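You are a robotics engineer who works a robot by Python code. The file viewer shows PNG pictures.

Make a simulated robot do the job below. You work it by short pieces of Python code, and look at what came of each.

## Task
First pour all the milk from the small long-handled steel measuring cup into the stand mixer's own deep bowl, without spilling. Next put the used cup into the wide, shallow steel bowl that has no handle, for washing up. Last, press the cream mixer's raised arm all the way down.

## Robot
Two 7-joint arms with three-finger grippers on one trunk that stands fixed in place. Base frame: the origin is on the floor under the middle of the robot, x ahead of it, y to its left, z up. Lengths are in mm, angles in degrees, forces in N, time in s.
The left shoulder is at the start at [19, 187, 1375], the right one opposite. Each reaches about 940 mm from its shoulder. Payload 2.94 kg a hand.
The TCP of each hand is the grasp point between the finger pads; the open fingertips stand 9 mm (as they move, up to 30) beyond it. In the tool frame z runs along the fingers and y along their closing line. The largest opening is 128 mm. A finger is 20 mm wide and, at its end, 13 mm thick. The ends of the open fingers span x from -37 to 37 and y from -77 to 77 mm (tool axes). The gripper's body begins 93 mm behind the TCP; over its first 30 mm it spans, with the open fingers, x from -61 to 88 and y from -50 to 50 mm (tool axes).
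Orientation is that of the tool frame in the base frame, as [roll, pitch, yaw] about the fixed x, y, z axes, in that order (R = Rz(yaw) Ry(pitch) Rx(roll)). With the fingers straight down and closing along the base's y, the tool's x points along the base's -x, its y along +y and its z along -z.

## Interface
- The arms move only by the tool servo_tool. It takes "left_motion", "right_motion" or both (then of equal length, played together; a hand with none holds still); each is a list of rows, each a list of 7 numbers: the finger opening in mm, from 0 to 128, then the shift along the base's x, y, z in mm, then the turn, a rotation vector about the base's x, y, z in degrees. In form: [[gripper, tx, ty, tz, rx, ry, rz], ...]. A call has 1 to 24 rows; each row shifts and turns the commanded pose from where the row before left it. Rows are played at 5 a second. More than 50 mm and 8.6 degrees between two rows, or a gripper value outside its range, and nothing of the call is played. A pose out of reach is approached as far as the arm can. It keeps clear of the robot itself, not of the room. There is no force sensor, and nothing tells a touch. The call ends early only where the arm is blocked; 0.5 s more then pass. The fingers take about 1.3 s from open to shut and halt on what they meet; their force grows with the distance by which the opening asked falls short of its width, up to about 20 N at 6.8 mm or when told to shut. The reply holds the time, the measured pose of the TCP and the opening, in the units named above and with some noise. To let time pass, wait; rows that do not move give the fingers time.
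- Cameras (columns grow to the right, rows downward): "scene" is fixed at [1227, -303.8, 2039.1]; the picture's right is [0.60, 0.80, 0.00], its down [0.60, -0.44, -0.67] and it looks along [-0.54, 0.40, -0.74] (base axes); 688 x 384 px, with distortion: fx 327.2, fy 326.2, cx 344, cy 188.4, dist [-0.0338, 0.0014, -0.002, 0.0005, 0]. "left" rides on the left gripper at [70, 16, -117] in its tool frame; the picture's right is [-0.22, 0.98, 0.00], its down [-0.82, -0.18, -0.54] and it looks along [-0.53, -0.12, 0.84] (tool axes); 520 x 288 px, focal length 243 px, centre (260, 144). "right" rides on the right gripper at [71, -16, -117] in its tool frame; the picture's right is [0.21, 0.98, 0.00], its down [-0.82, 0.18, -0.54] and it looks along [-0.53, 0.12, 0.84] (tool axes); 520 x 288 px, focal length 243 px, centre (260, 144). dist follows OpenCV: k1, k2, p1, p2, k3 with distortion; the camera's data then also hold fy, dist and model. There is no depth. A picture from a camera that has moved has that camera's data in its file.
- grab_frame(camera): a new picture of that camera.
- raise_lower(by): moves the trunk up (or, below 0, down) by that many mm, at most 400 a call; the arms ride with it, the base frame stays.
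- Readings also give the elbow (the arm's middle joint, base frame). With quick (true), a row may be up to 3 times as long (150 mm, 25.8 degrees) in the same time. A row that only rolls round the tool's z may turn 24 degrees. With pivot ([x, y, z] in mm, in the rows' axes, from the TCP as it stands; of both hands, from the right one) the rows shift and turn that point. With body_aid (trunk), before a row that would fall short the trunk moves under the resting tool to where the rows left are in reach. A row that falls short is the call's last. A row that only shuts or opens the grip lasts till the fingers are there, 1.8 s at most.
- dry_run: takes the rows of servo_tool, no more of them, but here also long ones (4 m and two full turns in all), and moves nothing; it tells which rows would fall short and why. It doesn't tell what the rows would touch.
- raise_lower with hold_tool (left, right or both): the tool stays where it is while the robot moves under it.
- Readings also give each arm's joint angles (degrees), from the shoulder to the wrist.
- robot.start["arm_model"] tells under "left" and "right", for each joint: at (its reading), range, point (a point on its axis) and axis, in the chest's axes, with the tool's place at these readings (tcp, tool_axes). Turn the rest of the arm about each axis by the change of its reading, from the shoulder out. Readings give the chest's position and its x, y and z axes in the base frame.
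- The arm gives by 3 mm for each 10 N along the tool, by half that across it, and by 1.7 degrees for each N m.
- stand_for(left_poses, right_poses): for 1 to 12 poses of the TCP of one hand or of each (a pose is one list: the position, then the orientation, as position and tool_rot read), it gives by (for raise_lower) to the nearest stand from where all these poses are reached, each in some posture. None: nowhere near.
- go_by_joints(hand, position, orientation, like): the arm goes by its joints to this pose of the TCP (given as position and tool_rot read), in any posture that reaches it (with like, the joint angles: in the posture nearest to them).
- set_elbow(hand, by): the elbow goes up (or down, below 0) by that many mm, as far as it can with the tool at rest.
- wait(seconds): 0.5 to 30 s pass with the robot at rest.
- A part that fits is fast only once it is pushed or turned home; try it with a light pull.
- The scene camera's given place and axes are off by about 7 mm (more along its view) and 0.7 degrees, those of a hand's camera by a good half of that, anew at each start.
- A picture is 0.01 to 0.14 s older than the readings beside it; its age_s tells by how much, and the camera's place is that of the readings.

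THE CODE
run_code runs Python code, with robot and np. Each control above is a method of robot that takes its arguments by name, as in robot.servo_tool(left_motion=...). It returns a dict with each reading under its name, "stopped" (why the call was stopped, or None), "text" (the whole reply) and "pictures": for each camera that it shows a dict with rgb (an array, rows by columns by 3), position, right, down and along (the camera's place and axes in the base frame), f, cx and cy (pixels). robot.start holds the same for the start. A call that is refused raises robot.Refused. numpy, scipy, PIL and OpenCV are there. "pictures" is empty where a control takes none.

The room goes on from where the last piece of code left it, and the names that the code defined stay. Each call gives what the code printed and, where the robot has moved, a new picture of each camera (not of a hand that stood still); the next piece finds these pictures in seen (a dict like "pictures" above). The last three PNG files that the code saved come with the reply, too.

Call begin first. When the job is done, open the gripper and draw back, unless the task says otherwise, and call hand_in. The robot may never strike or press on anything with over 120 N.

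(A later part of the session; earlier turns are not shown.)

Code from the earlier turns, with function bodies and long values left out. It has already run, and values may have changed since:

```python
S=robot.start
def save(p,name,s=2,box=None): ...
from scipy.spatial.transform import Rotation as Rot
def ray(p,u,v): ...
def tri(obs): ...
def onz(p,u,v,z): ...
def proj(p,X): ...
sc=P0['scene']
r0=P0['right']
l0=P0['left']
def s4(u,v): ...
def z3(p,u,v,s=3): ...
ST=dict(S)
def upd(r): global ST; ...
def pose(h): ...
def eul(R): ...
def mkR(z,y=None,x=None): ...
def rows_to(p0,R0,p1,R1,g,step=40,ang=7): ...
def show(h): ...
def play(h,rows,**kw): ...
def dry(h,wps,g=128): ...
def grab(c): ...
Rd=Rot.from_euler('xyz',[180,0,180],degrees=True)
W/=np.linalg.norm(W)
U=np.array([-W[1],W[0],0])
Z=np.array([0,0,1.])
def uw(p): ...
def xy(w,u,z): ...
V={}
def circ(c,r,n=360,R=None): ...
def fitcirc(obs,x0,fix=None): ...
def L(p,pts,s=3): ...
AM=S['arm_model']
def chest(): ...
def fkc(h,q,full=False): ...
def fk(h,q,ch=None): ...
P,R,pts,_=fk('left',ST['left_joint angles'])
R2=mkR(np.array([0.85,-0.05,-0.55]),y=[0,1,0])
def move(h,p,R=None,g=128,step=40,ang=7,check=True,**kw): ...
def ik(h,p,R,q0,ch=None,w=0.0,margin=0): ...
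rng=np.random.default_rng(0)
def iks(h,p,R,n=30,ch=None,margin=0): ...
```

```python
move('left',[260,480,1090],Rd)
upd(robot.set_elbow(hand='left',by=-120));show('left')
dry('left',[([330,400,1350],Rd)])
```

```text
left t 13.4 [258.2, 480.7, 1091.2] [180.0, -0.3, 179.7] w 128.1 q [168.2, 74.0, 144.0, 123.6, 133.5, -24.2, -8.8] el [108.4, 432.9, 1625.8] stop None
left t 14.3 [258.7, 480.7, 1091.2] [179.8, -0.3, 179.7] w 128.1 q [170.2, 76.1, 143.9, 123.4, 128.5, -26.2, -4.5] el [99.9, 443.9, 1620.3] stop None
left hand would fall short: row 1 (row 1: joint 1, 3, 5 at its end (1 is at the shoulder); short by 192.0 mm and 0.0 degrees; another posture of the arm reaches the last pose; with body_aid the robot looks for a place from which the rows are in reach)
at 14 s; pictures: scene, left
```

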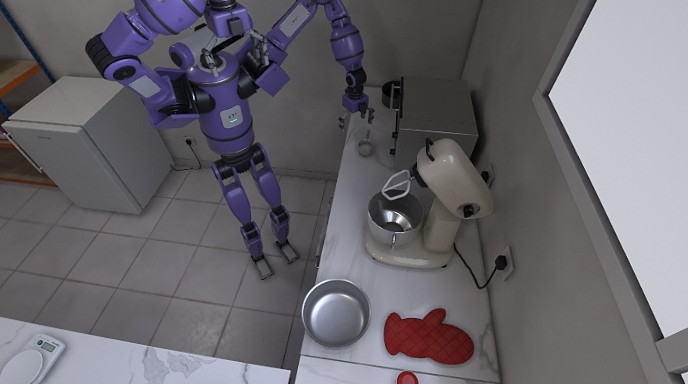

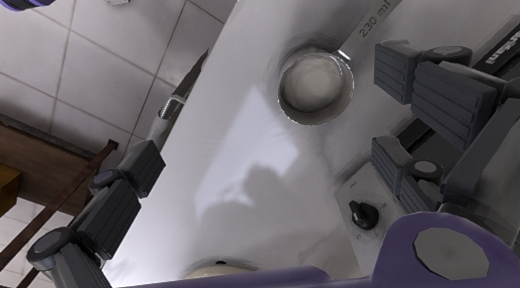

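```python
def simj(h,q1,q0=None,n=11):
    q0=np.array(ST[h+'_joint angles'] if q0 is None else q0)
    for t in np.linspace(0,1,n):
        P,R,pts,_=fk(h,q0+(np.array(q1)-q0)*t)
        print(round(t,1),'tcp',P,'wuz',uw(P),'z',np.round(R[:,2],2).tolist(),'wrist',uw(pts[5]),'el',uw(pts[3]))
qa,e=ik('left',[330,400,1400],Rd,[141.7,18.6,102,103.5,46.4,88.1,89.7]);print(qa,e)
simj('left',qa)
```

```text
[143.3   6.9 103.4 108.7  48.1  91.9  95.1] 0.13152532380005638
0.0 tcp [ 259.6  479.7 1089.4] wuz [ 524.3  150.4 1089.4] z [-0.01, 0.0, -1.0] wrist [ 525.3  149.4 1327.4] el [ 386.   239.5 1621.2]
0.1 tcp [ 280.1  547.5 1115.7] wuz [ 587.   183.3 1115.7] z [0.11, 0.2, -0.97] wrist [ 533.5  168.8 1347.1] el [ 376.8  205.1 1643.8]
0.2 tcp [ 303.5  596.8 1156.3] wuz [ 638.6  201.1 1156.3] z [0.24, 0.34, -0.91] wrist [ 540.5  183.9 1372.5] el [ 366.8  167.4 1661.3]
0.3 tcp [ 328.6  623.7 1203.1] wuz [ 675.4  202.  1203.1] z [0.35, 0.41, -0.84] wrist [ 546.   193.3 1402.7] el [ 355.9  127.3 1673.5]
0.4 tcp [ 352.4  628.4 1248.5] wuz [ 695.4  188.2 1248.5] z [0.45, 0.41, -0.79] wrist [ 549.8  196.  1436.6] el [ 344.    85.6 1680.2]
0.5 tcp [ 371.4  613.6 1287.4] wuz [ 698.1  164.4 1287.4] z [0.51, 0.36, -0.78] wrist [ 551.6  190.9 1473. ] el [ 330.8   43.1 1681.2]
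0.6 tcp [ 382.   584.2 1317.9] wuz [ 684.6  136.2 1317.9] z [0.52, 0.28, -0.81] wrist [ 551.   177.6 1510.4] el [ 316.4    0.8 1676.5]
0.7 tcp [ 382.3  545.2 1341.1] wuz [ 656.9  108.7 1341.1] z [0.46, 0.19, -0.87] wrist [ 547.6  155.8 1547.2] el [ 300.4  -40.6 1666.3]
0.8 tcp [ 372.1  500.4 1360.2] wuz [ 617.8   84.6 1360.2] z [0.35, 0.11, -0.93] wrist [ 541.1  125.9 1581.7] el [ 282.9  -80.  1650.8]
0.9 tcp [ 353.4  451.8 1378.9] wuz [ 570.1   63.9 1378.9] z [0.19, 0.05, -0.98] wrist [ 530.9   88.4 1612.4] el [ 263.6 -116.8 1630.6]
1.0 tcp [ 330.   399.9 1400. ] wuz [ 516.5   44.3 1400. ] z [-0.0, -0.0, -1.0] wrist [ 516.5   44.3 1638. ] el [ 242.5 -150.  1606.1]
at 14 s; pictures: none, as the robot has not moved
```

```python
def nullpath(h,p,R,q,sign,n,step=3,ch=None,margin=0):
    out=[np.array(q,float)];prev=None
    for i in range(n):
        P,Rt,pts,axs=fkc(h,out[-1],True)
        J=np.vstack([np.cross(axs,P-pts).T,200*axs.T]);v=np.linalg.svd(J)[2][-1]
        if prev is None: v*=np.sign(v[sign[0]])*sign[1]
        elif v@prev<0:v=-v
        prev=v
        q1,e=ik(h,p,R,out[-1]+step*v,ch,margin=margin)
        if e>1 or np.abs(q1-out[-1]).max()<0.3:break
        out.append(q1)
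    return out
pp=np.array([258,480,1091.])
q,e=ik('left',pp,Rd,ST['left_joint angles'])
path=nullpath('left',pp,Rd,q,(1,-1),70,4)
for i,q in enumerate(path[::4]):print(i*4,q,fk('left',q)[2][3])
```

```text
0 [170.   75.2 143.2 123.8 130.3 -25.   -5.9] [ 101.   439.3 1624.8]
4 [165.4  71.3 144.  124.  141.1 -21.4 -15.3] [ 123.1  422.4 1632.8]
8 [161.9  68.1 144.3 124.2 152.4 -19.1 -25.4] [ 141.3  408.3 1637.4]
12 [159.2  65.4 144.3 124.3 163.8 -17.7 -35.9] [ 156.9  395.9 1639.8]
at 14 s; pictures: none, as the robot has not moved
```

```python
def ikpos(h,p,q0,ch=None,margin=3):
    c,C=ch or chest();pc=C.T@(np.array(p,float)-c);q=np.array(q0,float)
    lo=np.array(AM[h]['range'])[:,0]+margin;hi=np.array(AM[h]['range'])[:,1]-margin
    for it in range(100):
        P,Rt,pts,axs=fkc(h,q,True);e=pc-P
        if np.linalg.norm(e)<.3:break
        J=np.cross(axs,P-pts).T;q=np.clip(q+np.clip(np.degrees(J.T@np.linalg.solve(J@J.T+100*np.eye(3),e)),-10,10),lo,hi)
    return q
R2=mkR([0.95,-0.1,-0.1],x=[0,0,1])
pT=np.array([470,400,1250.])
sols=iks('left',pT,R2,30)
for q in sols:print(q,fk('left',q)[2][3])
```

```text
[ -25.3   70.    27.2  133.3   17.6  -23.  -121.8] [ -80.7  541.9 1245.7]
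[ -14.6   54.7   28.9  133.8 -137.7   32.7   23.7] [ -68.8  502.9 1149.5]
[ -10.8   48.8   30.4  134.  -132.7   37.8   14.9] [ -57.6  482.2 1116. ]
[-56.7  93.3  40.7 131.6 -36.8 -28.6 -52.7] [ -48.5  554.1 1405.1]
[  9.9 127.  -43.3 135.1 126.6  50.3 161.4] [  38.9  500.8 1538.9]
[  30.9    2.8   60.7  135.9 -131.    91.5  -33.5] [ 173.7  224.6 1010. ]
[  32.8    1.7   62.4  135.9 -131.7   93.2  -35.1] [ 183.4  216.5 1014.2]
[  88.3  122.1 -113.2  136.1  128.8   34.6  143.1] [ -25.2  537.9 1458. ]
[-42.6  86.6  32.1 132.3 156.1  24.1 110. ] [ -64.5  557.1 1357.6]
[  46.8   -3.8   75.1  136.3   42.4 -104.8  133.5] [ 248.5  167.5 1056.9]
[ 73.5 121.3 -99.7 136.3 128.   37.2 146.6] [ -15.4  534.4 1473.1]
[  -9.5   46.8   30.9  134.1   48.5  -39.6 -167.7] [ -53.   474.5 1105.4]
[  57.    -5.6   84.5  136.4   37.  -111.7  124.7] [ 288.4  142.7 1097.4]
[  -8.3   45.    31.5  134.2   49.6  -41.4 -170.1] [ -48.2  466.9 1095.5]
[ 124.    29.9  142.4  134.7  -35.7 -113.8   31.3] [ 353.8  230.5 1523.6]
[  62.1   -5.9   89.2  136.4   33.9 -114.8  120.1] [ 306.1  133.5 1120.1]
[ 123.    28.6  141.7  134.8  145.5  114.8 -147.1] [ 357.8  224.3 1516.7]
[-38.   83.2  30.  132.6 163.9  22.7 100.1] [ -70.3  556.5 1334.5]
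[ 131.5   40.6  147.   134.3  136.2  104.8 -160. ] [ 315.2  282.3 1569.9]
[170.   87.2 147.  132.2 121.5  59.1 165.2] [  83.2  487.5 1570.4]
[ 131.6  133.7 -147.   134.3  -34.5  -21.7  -64.7] [ -68.7  540.5 1367.2]
at 14 s; pictures: none, as the robot has not moved
```

```python
BOX={'oven':([725,30,900],[1090,520,1180]),'ovenh':([665,170,1140],[730,500,1185]),'knobs':([695,50,960],[730,110,1150]),'counter':([466,-1500,0],[1100,830,908]),
     'mixer':([610,-460,900],[1090,-210,1400]),'cup':([545,120,900],[630,295,962]),'wall':([1085,-1500,0],[1300,1500,2500])}
def body(h,q,ch=None):
    P,R,pts,_=fk(h,q,ch);sp=[]
    for t in np.linspace(0,1,6):
        sp.append((pts[1]+(pts[3]-pts[1])*t,70,'upper'));sp.append((pts[3]+(pts[5]-pts[3])*t,60,'fore'))
    for l,r in [([0,0,-185],60),([0,0,-125],70),([70,0,-125],45),([0,70,-50],35),([0,-70,-50],35),([20,68,0],25),([-20,68,0],25),([0,-68,0],20)]:
        sp.append((P+R@np.array(l),r,'hand'))
    return sp
def clear(h,q,ch=None,skip=()):
    best=(1e9,)
    for c,r,n in body(h,q,ch):
        c=uw(c)
        for k,(lo,hi) in BOX.items():
            if k in skip:continue
            d=np.linalg.norm(np.maximum(0,np.maximum(np.array(lo)-c,c-np.array(hi))))-r
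            if d<best[0]:best=(round(float(d)),n,k)
    return best
def segclear(h,qa,qb,ch=None,skip=()):
    return min(clear(h,qa+(qb-qa)*t,ch,skip) for t in np.linspace(0,1,12))
q0=np.array(ST['left_joint angles']);p0=pose('left')[0]
chain=[q0]
for t in (0.25,0.5,0.75):
    chain.append(ikpos('left',p0+(np.array([310,410,1400])-p0)*t,q0+(qa-q0)*t))
chain.append(qa)
for a,b in zip(chain,chain[1:]):print(b,fk('left',b)[0],fk('left',b)[2][3],segclear('left',a,b))
qn=np.array([10,25,20,115,48,-20,12.]);print(fk('left',qn)[:3])
for t in (0.25,0.5,0.75,1):
    chain.append(ikpos('left',np.array([330,400,1400])+(np.array([520,330,1400])-[330,400,1400])*min(1,t*2),qa+(qn-qa)*t))
    a,b=chain[-2:];print(b,fk('left',b)[0],fk('left',b)[1][:,2],fk('left',b)[2][3],segclear('left',a,b))
```

```text
[167.   46.6 139.2 139.6 107.8   2.   20.4] [ 271.4  463.1 1168.3] [ 148.8  286.2 1701.3] (42, 'hand', 'ovenh')
[164.9  32.9 120.4 138.6  75.6  42.   45.3] [ 284.4  445.3 1245.6] [ 163.3  207.4 1709.9] (50, 'hand', 'ovenh')
[155.4  21.  111.4 125.7  58.3  71.6  70.2] [ 297.2  427.7 1322.8] [ 219.2  141.2 1677.1] (94, 'hand', 'ovenh')
[143.3   6.9 103.4 108.7  48.1  91.9  95.1] [ 330.   399.9 1400. ] [ 276.8   68.2 1606.1] (144, 'hand', 'ovenh')
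(array([ 584.3,  381.6, 1232.5]), array([[ 0.2,  0.2,  1. ],
       [-0.5,  0.9, -0.1],
       [-0.8, -0.5,  0.2]]), array([[   4.8,  125. , 1337. ],
       [   8.6,  197.8, 1336.9],
       [  15. ,  243.5, 1237.9],
       [  59.5,  358.4, 1012.6],
       [ 163.5,  380.2, 1048.3],
       [ 354.1,  394. , 1173.5],
       [ 407.2,  391.1, 1187.2]]))
[125.8 -15.7  91.9 104.8  55.7  85.   74.3] [ 424.8  365.1 1400.1] [-0.1  0.5 -0.9] [ 302.6  -31.7 1461.9] (112, 'hand', 'mixer')
[ 46.6 -16.4  28.8  97.4  24.3  53.1  53.6] [ 520.  330. 1400.] [0.  0.7 0.7] [ 234.3   73.  1071.3] (-22, 'hand', 'mixer')
[ 23.6   0.1  19.2 121.8  45.5   7.7  32.8] [ 520.  330. 1400.] [0.6 0.3 0.8] [138.8 196.5 994.4] (-22, 'hand', 'mixer')
[ 14.6  27.5  22.1 127.6  49.9 -15.   12. ] [ 520.  330. 1400.] [ 0.8 -0.1  0.6] [  89.7  370.5 1025. ] (6, 'hand', 'mixer')
at 14 s; pictures: none, as the robot has not moved
```

```python
def gojq(h,q):
    P,R,_,_=fk(h,q)
    r=upd(robot.go_by_joints(hand=h,position=[float(x) for x in P],orientation=eul(Rot.from_matrix(R)),like=[float(x) for x in q]))
    show(h)
    d=np.abs(np.array(ST[h+'_joint angles'])-q).max()
    if d>12 or r['stopped']: print('posture differs',d,r['text']);return False
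    return True
for q in chain[1:5]:
    if not gojq('left',q):break
```

```text
left t 16.3 [272.3, 463.2, 1167.7] [163.2, 9.1, 171.6] w 128.1 q [165.8, 45.8, 139.5, 139.7, 106.0, 3.0, 22.6] el [153.4, 283.4, 1699.6] stop None
left t 17.9 [284.3, 445.7, 1248.4] [170.5, 25.0, 166.1] w 128.1 q [162.8, 31.4, 120.2, 138.8, 77.1, 44.0, 44.5] el [172.9, 202.6, 1706.3] stop None
left t 19.2 [295.5, 428.6, 1325.0] [-176.5, 19.8, 171.8] w 128.1 q [152.8, 20.2, 110.2, 125.7, 59.9, 73.8, 68.9] el [226.0, 139.3, 1671.4] stop None
Traceback (most recent call last):
  File "code17", line 10, in <module>
    if not gojq('left',q):break
           ~~~~^^^^^^^^^^
  File "code17", line 4, in gojq
    r=upd(robot.go_by_joints(hand=h,position=[float(x) for x in P],orientation=eul(Rot.from_matrix(R)),like=[float(x) for x in q]))
          ~~~~~~~~~~~~~~~~~~^^^^^^^^^^^^^^^^^^^^^^^^^^^^^^^^^^^^^^^^^^^^^^^^^^^^^^^^^^^^^^^^^^^^^^^^^^^^^^^^^^^^^^^^^^^^^^^^^^^^^^
Refused: it found no way there; nothing moved
at 19 s; pictures: scene, left
```

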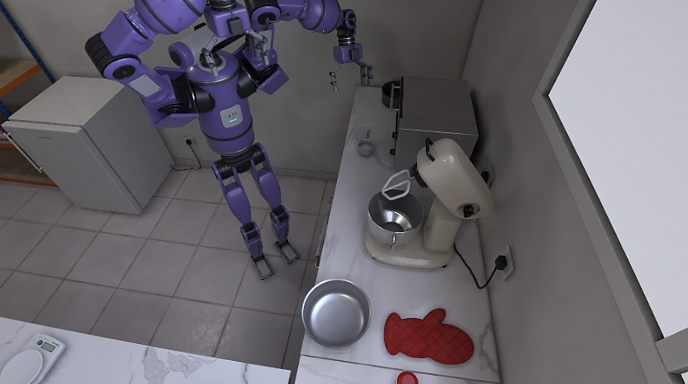

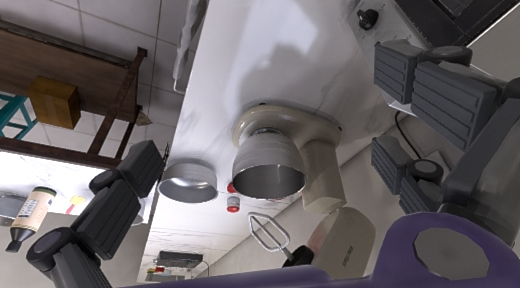

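```python
V['e']=grab('left');save(V['e'],'a.png',3)
move('left',[330,450,1450],mkR([0.2,0,-1],y=[0,1,0]))
V['f']=grab('left')
CH={0:chest()}
tot=0
for i in range(3):
    r=upd(robot.raise_lower(by=-100));print(r['text'] if i==0 else '');tot-=100
    CH[tot]=chest();print(tot,ST['trunk travel left (down, up)'],ST['chest position'],ST['chest axes']);show('left');show('right')
    if r['stopped']:break
```

```text
left t 20.6 [330.5, 450.9, 1449.9] [179.8, 11.3, 179.8] w 128.1 q [148.7, 15.7, 101.7, 103.5, 50.8, 89.7, 93.2] el [241.8, 116.2, 1657.0] stop None
time: 22.6
left_position: [330.0, 448.7, 1411.9]
left_tool_rot: [179.8, 10.9, 179.6]
left_width: 128.1
left_joint angles: [161.3, 16.9, 98.3, 107.2, 46.6, 87.5, 90.9]
left_elbow: [258.4, 115.0, 1631.1]
right_position: [336.6, -12.4, 1535.4]
right_tool_rot: [-180.0, 0.0, 179.9]
right_width: 127.9
right_joint angles: [151.3, 55.4, -71.9, 87.6, -39.8, 115.2, -99.0]
right_elbow: [270.5, -299.7, 1613.9]
right hand out of reach, approached as far as the arm can: row 1 (row 1: the arm would meet the other arm; short by 62.0 mm and 0.0 degrees)
trunk travel left (down, up): [-509.0, 38.0]
chest position: [14.2, -0.4, 1308.9]
chest axes: [[0.9644, 0.0, -0.2643], [0.0, 1.0, -0.0001], [0.2643, 0.0001, 0.9644]]
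-100 [-509.0, 38.0] [14.2, -0.4, 1308.9] [[0.9644, 0.0, -0.2643], [0.0, 1.0, -0.0001], [0.2643, 0.0001, 0.9644]]
left t 22.6 [330.0, 448.7, 1411.9] [179.8, 10.9, 179.6] w 128.1 q [161.3, 16.9, 98.3, 107.2, 46.6, 87.5, 90.9] el [258.4, 115.0, 1631.1] stop None
right t 22.6 [336.6, -12.4, 1535.4] [-180.0, 0.0, 179.9] w 127.9 q [151.3, 55.4, -71.9, 87.6, -39.8, 115.2, -99.0] el [270.5, -299.7, 1613.9] stop None

-200 [-457.0, 90.0] [40.0, -0.5, 1252.5] [[0.9183, 0.0, -0.396], [0.0, 1.0, 0.0], [0.396, 0.0, 0.9183]]
left t 23.9 [329.7, 451.3, 1361.0] [179.8, 11.1, 179.6] w 128.1 q [169.7, 17.5, 92.1, 108.8, 44.8, 88.9, 87.4] el [281.2, 110.4, 1572.7] stop None
right t 23.9 [364.5, -11.8, 1459.2] [179.9, -4.0, -180.0] w 127.9 q [156.8, 56.4, -72.6, 88.8, -38.4, 115.2, -97.3] el [316.6, -298.8, 1536.3] stop None

-300 [-357.0, 190.0] [63.5, -0.3, 1151.2] [[0.8517, 0.0, -0.524], [0.0, 1.0, 0.0], [0.524, 0.0, 0.8517]]
left t 25.6 [331.0, 449.6, 1261.3] [179.8, 11.0, 179.6] w 128.1 q [169.7, 18.9, 79.6, 110.2, 48.4, 96.7, 77.6] el [341.5, 119.2, 1443.6] stop None
right t 25.6 [401.0, -13.1, 1326.2] [179.7, -9.9, 179.8] w 127.9 q [160.1, 56.8, -73.1, 89.3, -37.7, 115.2, -96.5] el [362.5, -301.4, 1404.8] stop None
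at 26 s; pictures: scene, right, left, a.png
```

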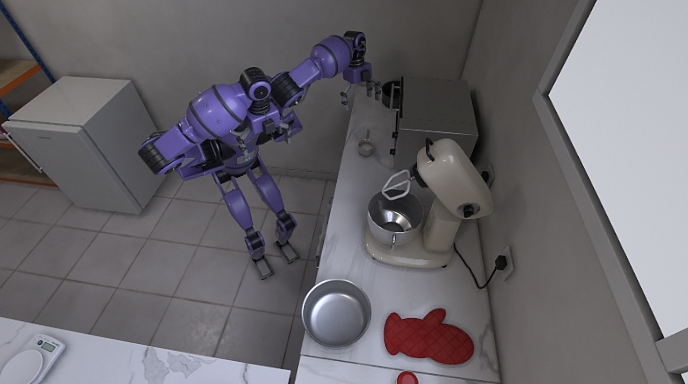

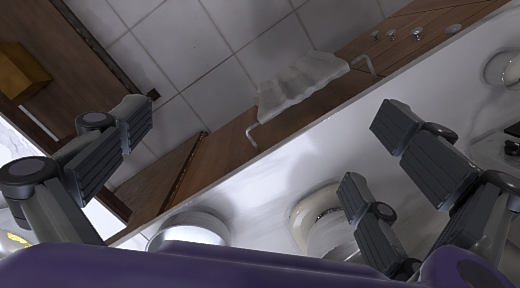

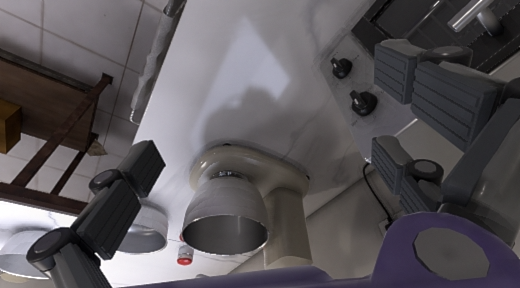

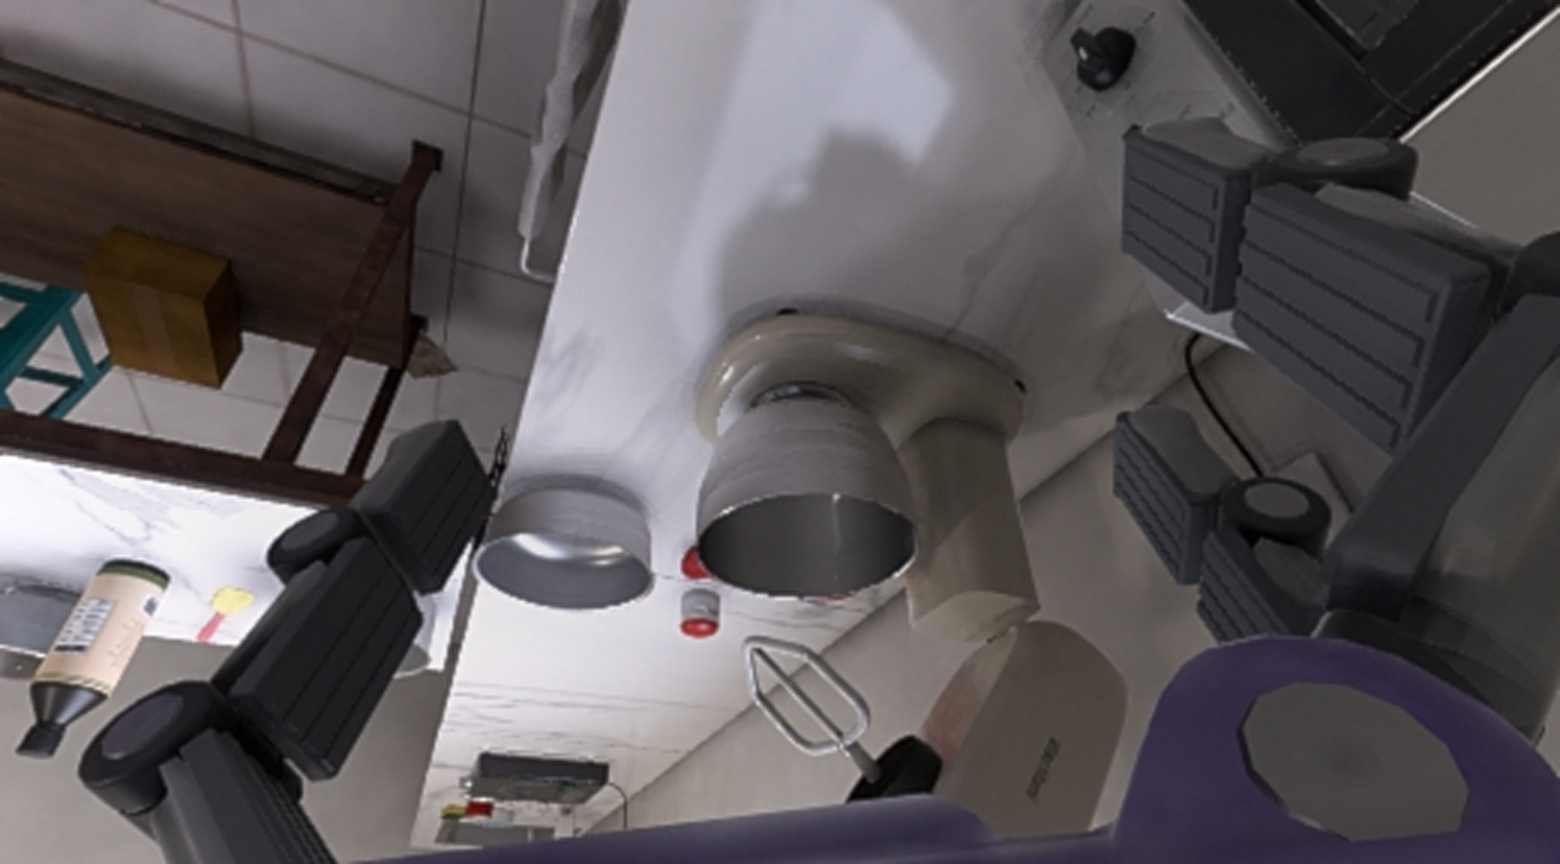

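```python
CH={0:CH[0],38:CH[-100],90:CH[-200],190:CH[-300]}
V['g']=seen['left'];V['gr']=seen['right']
r=upd(robot.raise_lower(by=190));print(ST['trunk travel left (down, up)']);show('left');show('right')
obs=L(V['a'],[(562,690),(670,626),(782,690),(680,767),(600,645),(750,645),(595,742),(750,745)])+L(V['e'],[(698,548),(810,494),(917,540),(805,597),(740,508),(880,504),(740,587),(875,583)])+L(l0,[(631,495),(720,425),(820,495),(660,447),(790,447),(650,543),(790,558)])+L(r0,[(875,555),(960,484),(905,505),(900,600),(1020,490)])+[s4(*a) for a in [(312,555),(420,650),(537,565),(345,620),(500,630),(350,495),(505,505)]]
x,e=fitcirc(obs,[747,284,1096,100]);print('mix rim',x,uw(x[:3]),e);MB=x
obs=L(V['e'],[(474,565),(565,532),(653,572),(570,608),(505,595),(630,598)])+L(r0,[(545,520),(630,458),(722,525),(640,594),(570,570),(700,573),(570,475)])+[s4(*a) for a in [(48,970),(190,835),(325,970),(185,1108),(90,875),(290,878),(85,1062),(285,1065)]]
x,e=fitcirc(obs,[887,-82,981,115]);print('wide rim',x,uw(x[:3]),e);WB=x
X,e=tri([s4(372,487),z3(r0,962,585),z3(l0,670,543),z3(V['e'],748,640),z3(V['a'],595,778)]);print('tip',X,uw(X),e)
X,e=tri([s4(484,436),z3(r0,1020,700),z3(l0,742,636),z3(V['e'],843,745)]);print('neck',X,uw(X),e)
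X,e=tri([s4(403,517),z3(r0,935,645),z3(l0,667,600),z3(V['e'],755,690)]);print('side R low',X,uw(X),e)
X,e=tri([s4(405,425),z3(l0,725,540),z3(V['e'],808,652)]);print('side L low',X,uw(X),e)
X,e=tri([s4(468,400),z3(l0,765,595),z3(V['e'],866,712)]);print('side L top',X,uw(X),e)
X,e=tri([s4(462,500),z3(r0,957,700),z3(l0,705,662),z3(V['e'],810,752)]);print('side R top',X,uw(X),e)
print('upper/fore',[np.linalg.norm(np.diff(fkc('left',[0,0,0,2,0,0,0],True)[2][[1,3,5]],axis=0),axis=1)])
```

```text
[-547.0, 0.0]
left t 28.5 [335.1, 449.0, 1448.2] [179.9, 10.9, 179.7] w 128.1 q [123.6, 16.3, 76.2, 103.3, 67.3, 115.4, 78.0] el [349.4, 150.6, 1535.9] stop None
right t 28.5 [406.6, -12.7, 1512.3] [180.0, -10.2, 179.8] w 127.9 q [133.5, 48.5, -77.6, 75.5, -42.9, 115.3, -112.4] el [288.3, -277.5, 1608.0] stop None
mix rim [ 747.9  284.3 1101.8   97.5] [ 726.6 -335.  1101.8] [ 0.5 -3.1 -1.8  1.7 -6.3  1.3  1.1 -5.8 -1.2 -2.6 -0.4 -2.9 -3.5 -0.6
 -3.9 -3.6  0.5  0.5 -1.8 -1.7 -0.7  0.2 -1.1  4.9  1.9  6.  -1.6 -0.9
  2.3  0.4  6.9  1.3 -0.1  2.6 11.5]
wide rim [884.4 -80.9 990.2 109.9] [ 561.4 -688.2  990.2] [-0.3 -2.9 -0.3 -4.4  1.6 -8.7 -0.1 -2.7 -0.6  3.1  4.9 -2.4 -3.4  1.4
  3.3  2.6  1.6  2.3  4.  -0.6  1.5]
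tip [ 709.7  245.1 1191.9] [ 671.9 -335.2 1191.9] [3.1, 3.4, 1.6, 1.2, 0.7]
neck [ 766.3  303.6 1265.1] [ 753.2 -334.6 1265.1] [6.1, 3.2, 2.8, 3.6]
side R low [ 762.4  230.5 1214.2] [ 698.3 -383.  1214.2] [2.0, 5.6, 4.4, 2.2]
side L low [ 689.3  302.5 1219. ] [ 698.6 -280.5 1219. ] [2.2, 4.3, 3.1]
side L top [ 723.6  333.1 1257.1] [ 744.5 -283.5 1257.1] [2.6, 2.9, 4.1]
side R top [ 800.   258.7 1253.1] [ 744.8 -390.2 1253.1] [2.2, 3.8, 1.0, 4.5]
upper/fore [array([365.4, 337.5])]
at 28 s; pictures: scene, right, left
```

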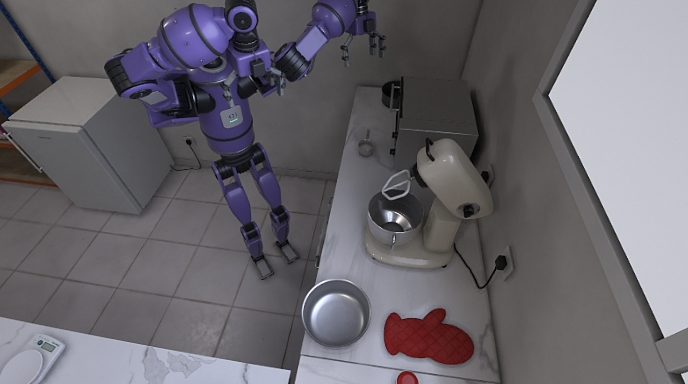

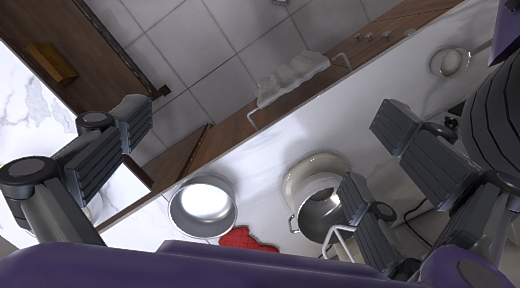

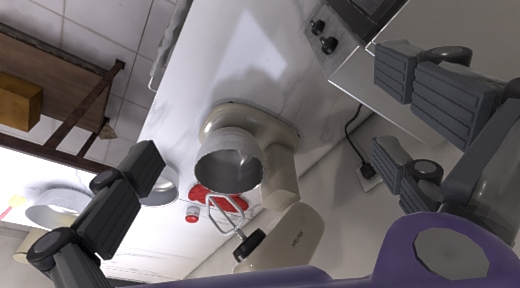

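```python
V['h']=seen['left']
print(onz(sc,290,371,905),onz(sc,0,318,905))
print('bottle top',tri([z3(V['e'],35,745)]+[z3(V['e'],35,745)]) if 0 else '')
move('right',[480,-200,1450],mkR([0.6,0.25,-0.75],y=[0,1,0]))
V['r1']=grab('right');save(V['r1'],'a.png',3)
Rv=mkR(W+0.2*U-0.0*Z,x=Z)
for q in iks('right',xy(400,-480,1280),Rv,20):print(q,fk('right',q)[2][3])
```

```text
[ 928. -292.  905.] [  182.  -1049.5   905. ]
bottle top 
right t 30.7 [474.5, -198.2, 1450.5] [165.5, 38.8, -179.7] w 127.9 q [120.5, 95.2, -75.4, 119.1, -75.0, 71.2, -129.8] el [126.5, -504.7, 1518.8] stop None
[ 45.1  54.  -28.5 103.7 -71.4  21.7 -39. ] [ 234.6 -449.6 1194.9]
[ 53.3  63.1 -43.7 104.1 -40.3  11.5 -62.7] [ 240.5 -472.5 1256.4]
[ 56.5  65.3 -48.8 104.2 -22.2   9.7 -78.7] [ 242.7 -476.1 1274.9]
[ 57.2  65.8 -50.  104.3 -17.3   9.4 -83.1] [ 243.1 -476.9 1279.2]
[ 58.4  66.5 -51.8 104.3  -9.5   9.1 -90.3] [ 244.  -477.6 1285.5]
[  64.1   69.1  -60.3  104.5   24.2    9.8 -121.1] [ 247.9 -479.4 1313. ]
[  75.7   72.1  -76.7  104.8 -121.1  -15.7   29. ] [ 255.5 -475.7 1360.3]
[  78.2   72.5  -80.   104.8 -117.3  -17.2   26.2] [ 257.1 -474.1 1369.2]
[  79.5   72.6  -81.8  104.8 -115.5  -18.    24.9] [ 258.  -473.  1373.9]
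[  72.7   71.6  -72.5  104.7 -127.1  -14.    33.8] [ 253.5 -477.4 1348.8]
[ 50.3 -11.5  38.5 104.   54.9 -92.5 129.4] [ 259.9 -101.4 1086.2]
[ 51.2 -12.5  40.  104.   53.9 -93.7 128.6] [ 261.2  -94.9 1089.8]
[ 109.8   67.9 -124.2  104.4   88.    39.3 -165.9] [ 282.1 -422.  1479.5]
[  57.1  -17.9   49.8  104.3 -132.3  100.   -56.5] [ 268.9  -58.6 1114.9]
[  57.8  -18.3   50.8  104.3   47.1 -100.6  122.9] [ 269.8  -55.4 1117.8]
[ 123.1   -8.3  146.   103.9  154.9  115.  -124.1] [ 330.6   -5.3 1446.7]
[  62.5   68.5  -58.   104.5 -164.    -9.3   66.3] [ 246.8 -479.3 1305.8]
at 31 s; pictures: scene, right, left, a.png
```

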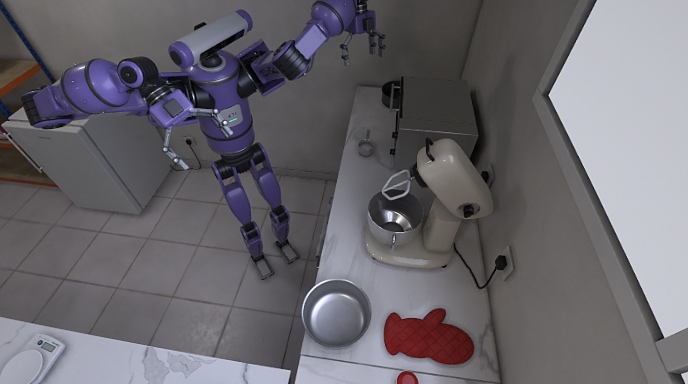

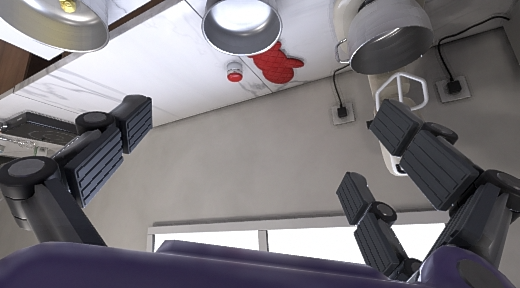

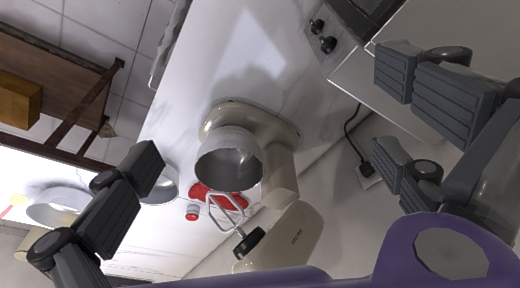

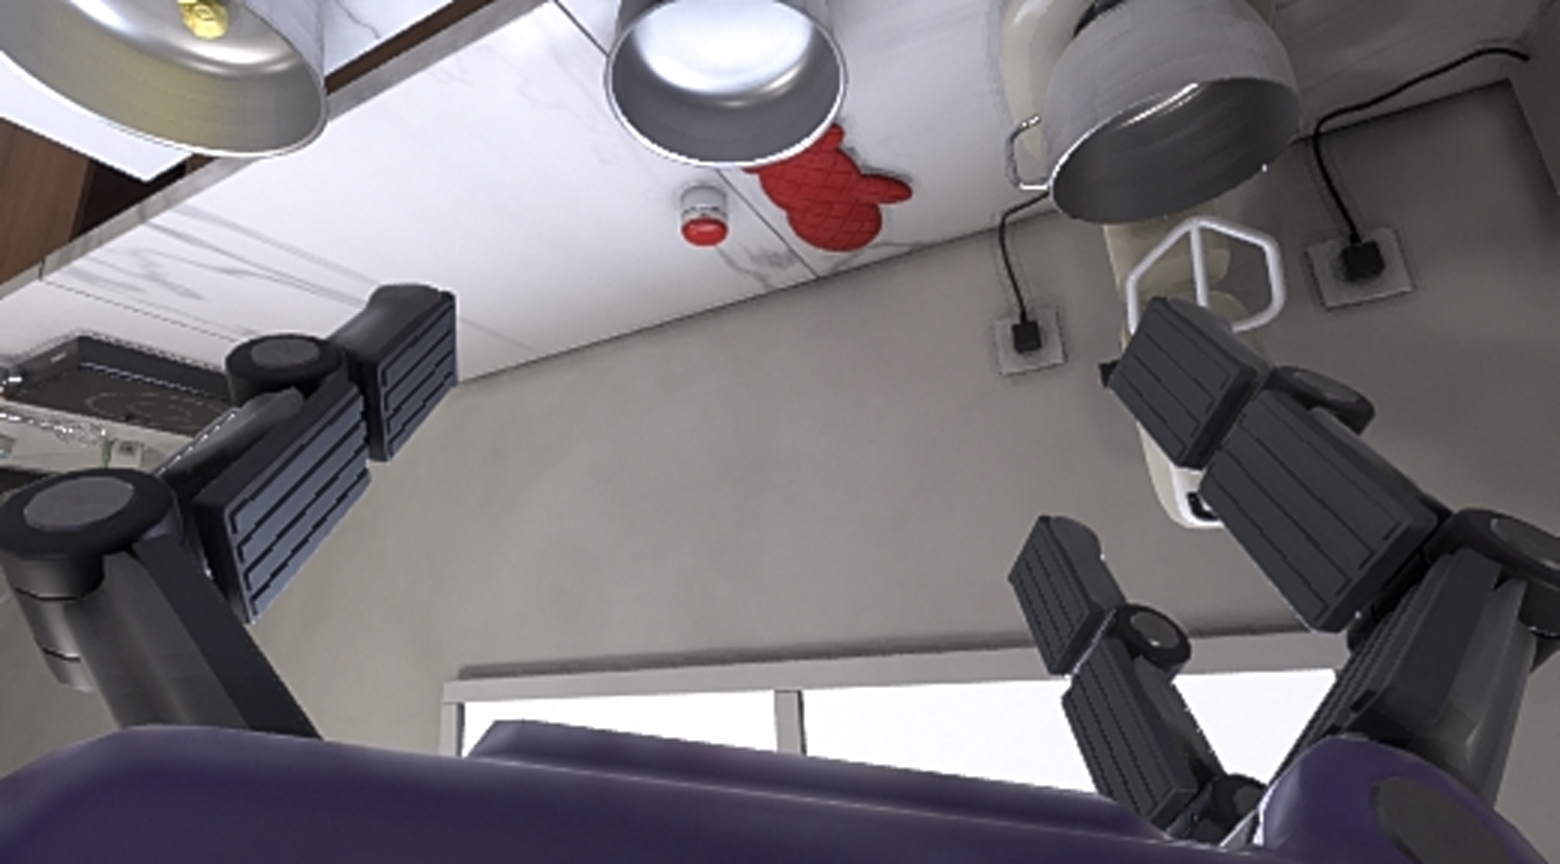

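```python
move('right',[520,-330,1400],mkR([0.3,-0.1,-0.95],y=[0,1,0]))
V['r2']=grab('right');save(V['r2'],'a.png',3)
```

```text
right t 32.3 [520.4, -331.6, 1400.9] [-174.5, 17.6, 179.7] w 127.9 q [116.4, 86.4, -82.3, 96.9, -78.9, 95.0, -143.8] el [180.2, -481.9, 1521.2] stop None
at 32 s; pictures: scene, right, a.png
```

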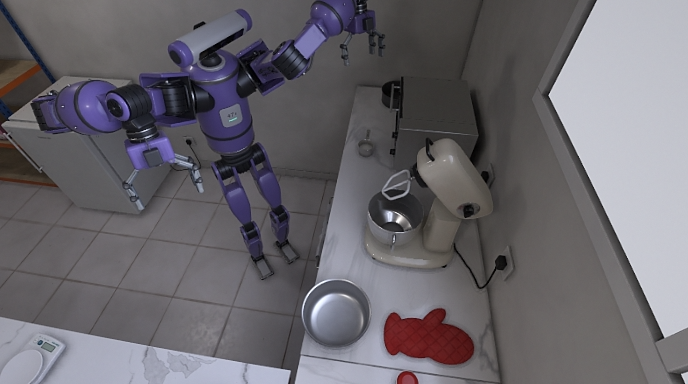

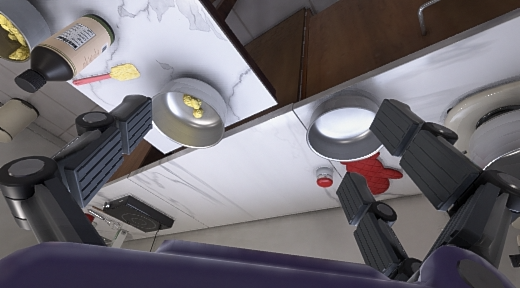

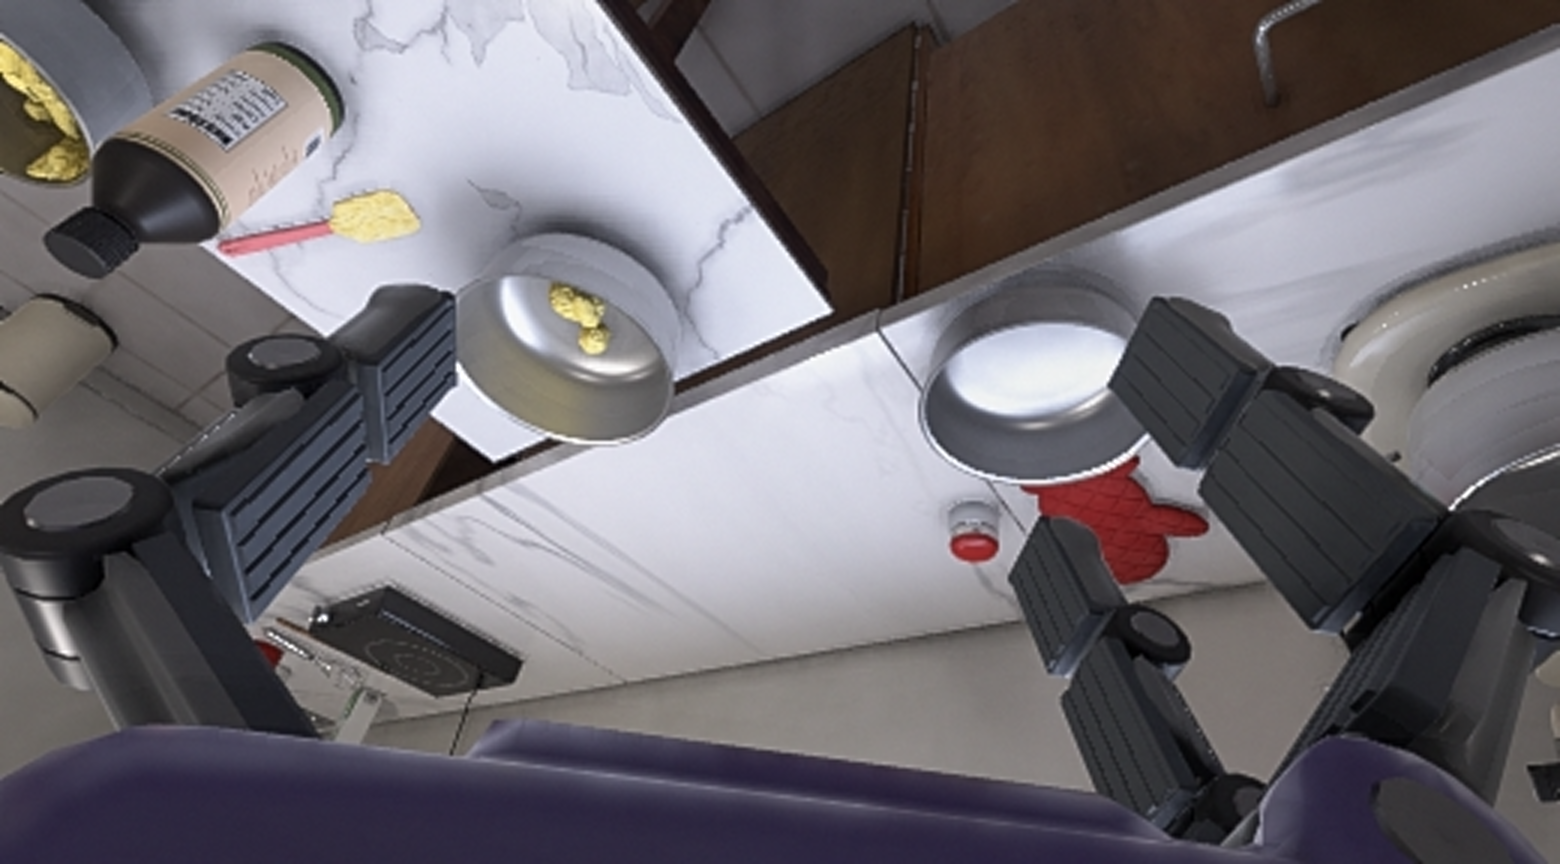

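```python
print(uw(onz(*z3(V['r2'],290,90),905)),uw(onz(*z3(V['r2'],570,300),905)))
BOX['side']=([-900,-1500,0],[445,-860,1230]);BOX['wide']=([445,-805,900],[678,-570,992])
Rv=mkR(W+0.35*U+0.25*Z,x=Z)
qv,e=ik('right',xy(420,-480,1300),Rv,[45,54,-28,104,-71,22,-39]);print(qv,e)
simj('right',qv);print(segclear('right',np.array(ST['right_joint angles']),qv))
```

```text
[  -22.4 -1139.2   905. ] [  274.4 -1087.9   905. ]
[ 42.2  35.2 -14.4  91.  -56.   37.5 -65.9] 0.041519755456691156
0.0 tcp [ 519.5 -331.6 1399.9] wuz [ 126.9 -603.1 1399.9] z [0.3, -0.1, -0.95] wrist [  93.5 -535.8 1625.7] el [-219.5 -465.4 1521.2]
0.1 tcp [ 545.3 -267.8 1374.8] wuz [ 190.5 -576.9 1374.8] z [0.31, 0.04, -0.95] wrist [ 131.8 -531.2 1600.9] el [-187.7 -480.9 1504.9]
0.2 tcp [ 561.7 -202.9 1349.3] wuz [ 248.3 -543.2 1349.3] z [0.29, 0.2, -0.93] wrist [ 165.2 -527.1 1571.7] el [-158.  -494.8 1480.2]
0.3 tcp [ 569.8 -140.1 1327. ] wuz [ 298.9 -505.  1327. ] z [0.26, 0.37, -0.89] wrist [ 192.7 -524.  1539.2] el [-131.6 -505.9 1447.9]
0.4 tcp [ 572.   -82.9 1311.1] wuz [ 341.3 -466.5 1311.1] z [0.21, 0.55, -0.81] wrist [ 214.1 -522.5 1504.3] el [-109.4 -513.2 1409.1]
0.5 tcp [ 571.9  -34.8 1303.1] wuz [ 375.5 -432.7 1303.1] z [0.16, 0.71, -0.69] wrist [ 229.1 -523.1 1467.5] el [ -92.3 -515.7 1365.1]
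0.6 tcp [ 573.3    0.6 1302.6] wuz [ 401.8 -408.9 1302.6] z [0.13, 0.84, -0.53] wrist [ 237.6 -526.1 1428.8] el [ -80.6 -512.6 1317.5]
0.7 tcp [ 579.6   20.2 1307. ] wuz [ 420.2 -399.8 1307. ] z [0.14, 0.93, -0.34] wrist [ 239.3 -531.7 1387.8] el [ -74.7 -503.3 1267.7]
0.8 tcp [ 592.9   21.3 1312. ] wuz [ 430.3 -408.4 1312. ] z [0.18, 0.97, -0.13] wrist [ 234.2 -539.4 1343.9] el [ -74.3 -487.4 1217.6]
0.9 tcp [ 612.9    2.6 1311.6] wuz [ 431.  -435.8 1311.6] z [0.28, 0.96, 0.06] wrist [ 221.7 -548.2 1296.6] el [ -79.2 -464.8 1168.7]
1.0 tcp [ 636.8  -36.2 1300. ] wuz [ 420. -480. 1300.] z [0.41, 0.88, 0.23] wrist [ 201.4 -556.5 1245.3] el [ -88.7 -435.4 1122.8]
(115, 'hand', 'mixer')
at 32 s; pictures: none, as the robot has not moved
```

```python
gojq('right',qv)
V['r3']=grab('right');save(V['r3'],'a.png',3)
```

```text
Traceback (most recent call last):
  File "code23", line 2, in <module>
    gojq('right',qv)
    ~~~~^^^^^^^^^^^^
  File "code17", line 4, in gojq
    r=upd(robot.go_by_joints(hand=h,position=[float(x) for x in P],orientation=eul(Rot.from_matrix(R)),like=[float(x) for x in q]))
          ~~~~~~~~~~~~~~~~~~^^^^^^^^^^^^^^^^^^^^^^^^^^^^^^^^^^^^^^^^^^^^^^^^^^^^^^^^^^^^^^^^^^^^^^^^^^^^^^^^^^^^^^^^^^^^^^^^^^^^^^
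Refused: it found no way there; nothing moved
at 32 s; pictures: scene
```

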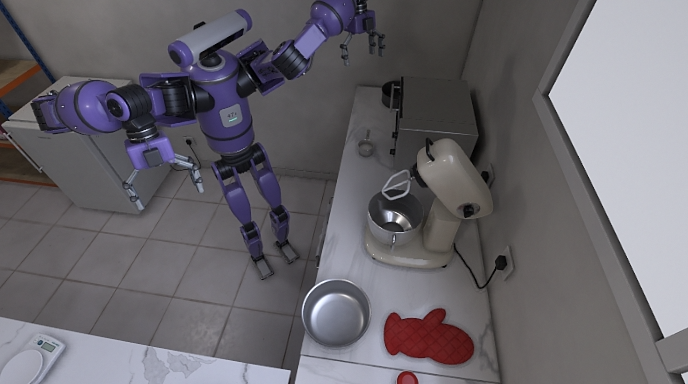

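```python
if move('right',xy(400,-500,1320),Rv,ang=8):
    V['r3']=grab('right');save(V['r3'],'a.png',3)
```

```text
right t 36.9 [638.4, -63.4, 1321.4] [1.9, -76.9, -116.9] w 127.9 q [63.2, 64.6, -57.6, 92.4, 25.8, 30.3, -122.6] el [261.5, -462.6, 1295.0] stop None
at 37 s; pictures: scene, right, a.png
```

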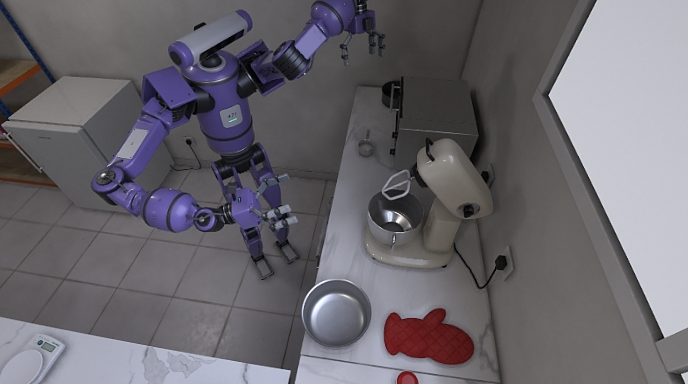

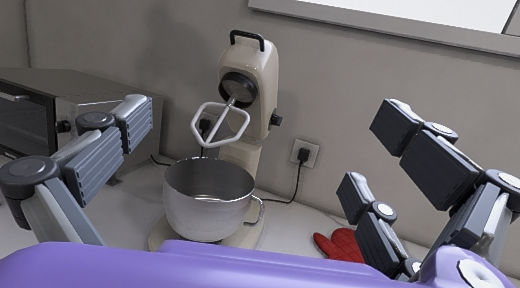

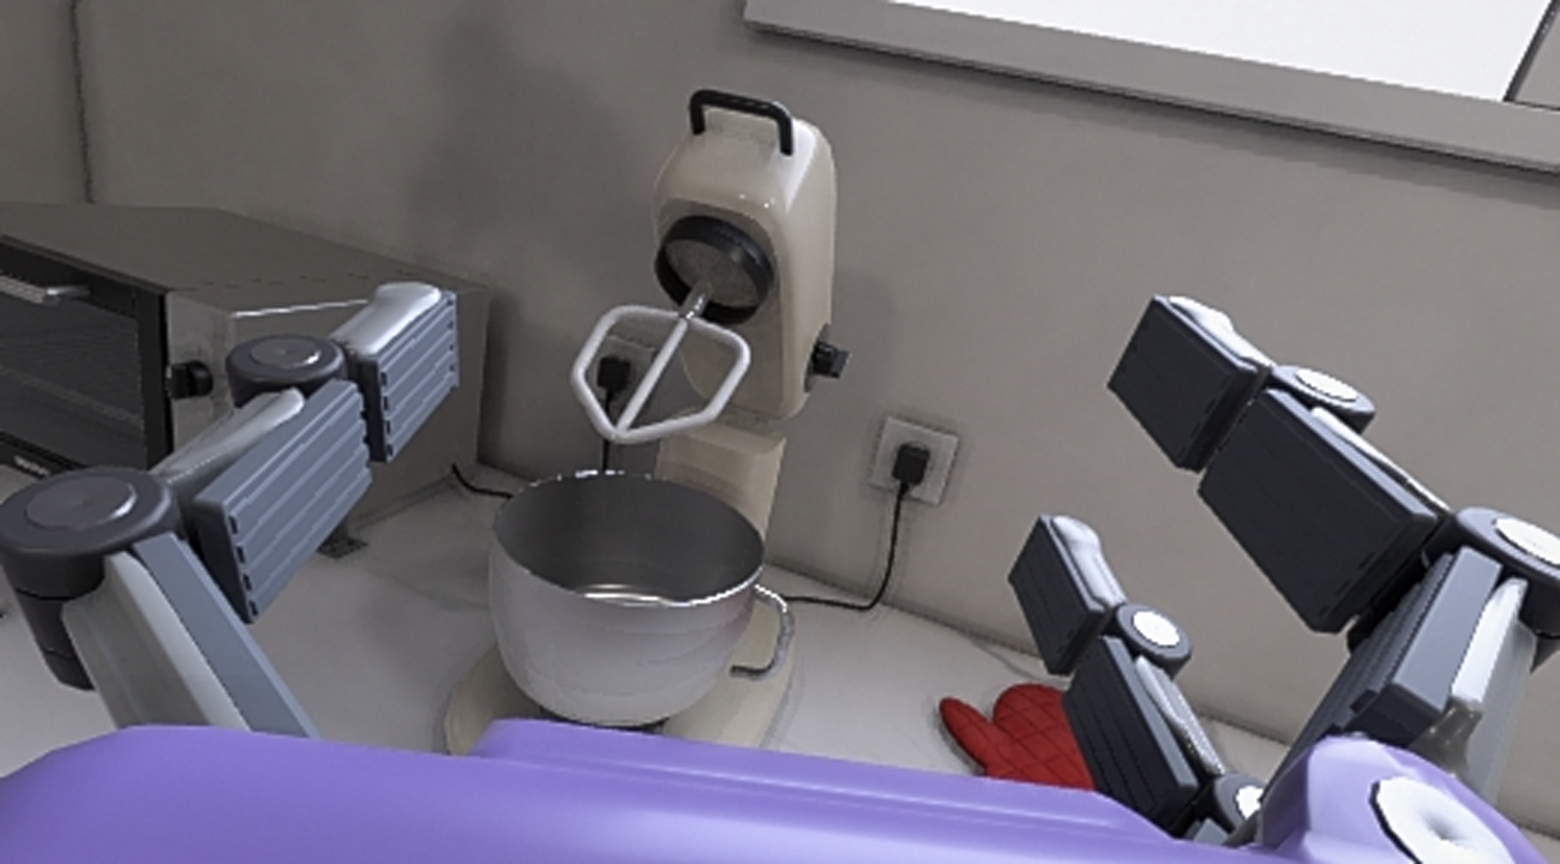

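```python
def tool_ray(p,h,u,v,ps=None):
    P,R=ps or pose(h);o,d=ray(p,u,v);return R.inv().apply(o-P),R.inv().apply(d)
def ony(p,h,u,v,y,ps=None):
    o,d=tool_ray(p,h,u,v,ps);return o+d*(y-o[1])/d[1]
pl=grab('left')
for u,v in [(1125,135),(1123,250),(1228,170),(1210,312),(1250,195),(1235,335),(1450,275),(1392,452),(1116,415),(1116,485),(1195,510),(1183,587)]:
    print((u,v),ony(pl,'left',*z3(pl,u,v)[1:],64))
for u,v in [(458,420),(497,495),(435,592),(385,520)]:
    print((u,v),ony(pl,'left',*z3(pl,u,v)[1:],-64))
play('left',[[20,0,0,0,0,0,0]]*2)
pl=grab('left');save(pl,'a.png',3)
save(V['c'],'b.png',8,(300,10,410,120));save(V['b'],'c.png',8,(290,10,380,100))
```

```text
(1125, 135) [33.6 64.   8.8]
(1123, 250) [14.3 64.   8.2]
(1228, 170) [ 35.4  64.  -23.1]
(1210, 312) [ 15.7  64.  -22.2]
(1250, 195) [ 33.7  64.  -28.5]
(1235, 335) [ 15.4  64.  -28.9]
(1450, 275) [ 35.1  64.  -58.7]
(1392, 452) [ 16.4  64.  -57.8]
(1116, 415) [-20.9  64.    9.2]
(1116, 485) [-38.1  64.    8.2]
(1195, 510) [-18.9  64.  -23.7]
(1183, 587) [-37.7  64.  -22.4]
(458, 420) [  8.3 -64.    6.5]
(497, 495) [-10.3 -64.    5.9]
(435, 592) [ -8.2 -64.  -24.4]
(385, 520) [  8.6 -64.  -24.8]
left t 38.5 [330.1, 449.9, 1450.6] [179.9, 11.3, 179.8] w 19.7 q [123.4, 16.3, 76.3, 103.3, 67.4, 115.3, 78.1] el [346.9, 153.2, 1541.0] stop None
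at 39 s; pictures: scene, left, a.png, b.png, c.png
```

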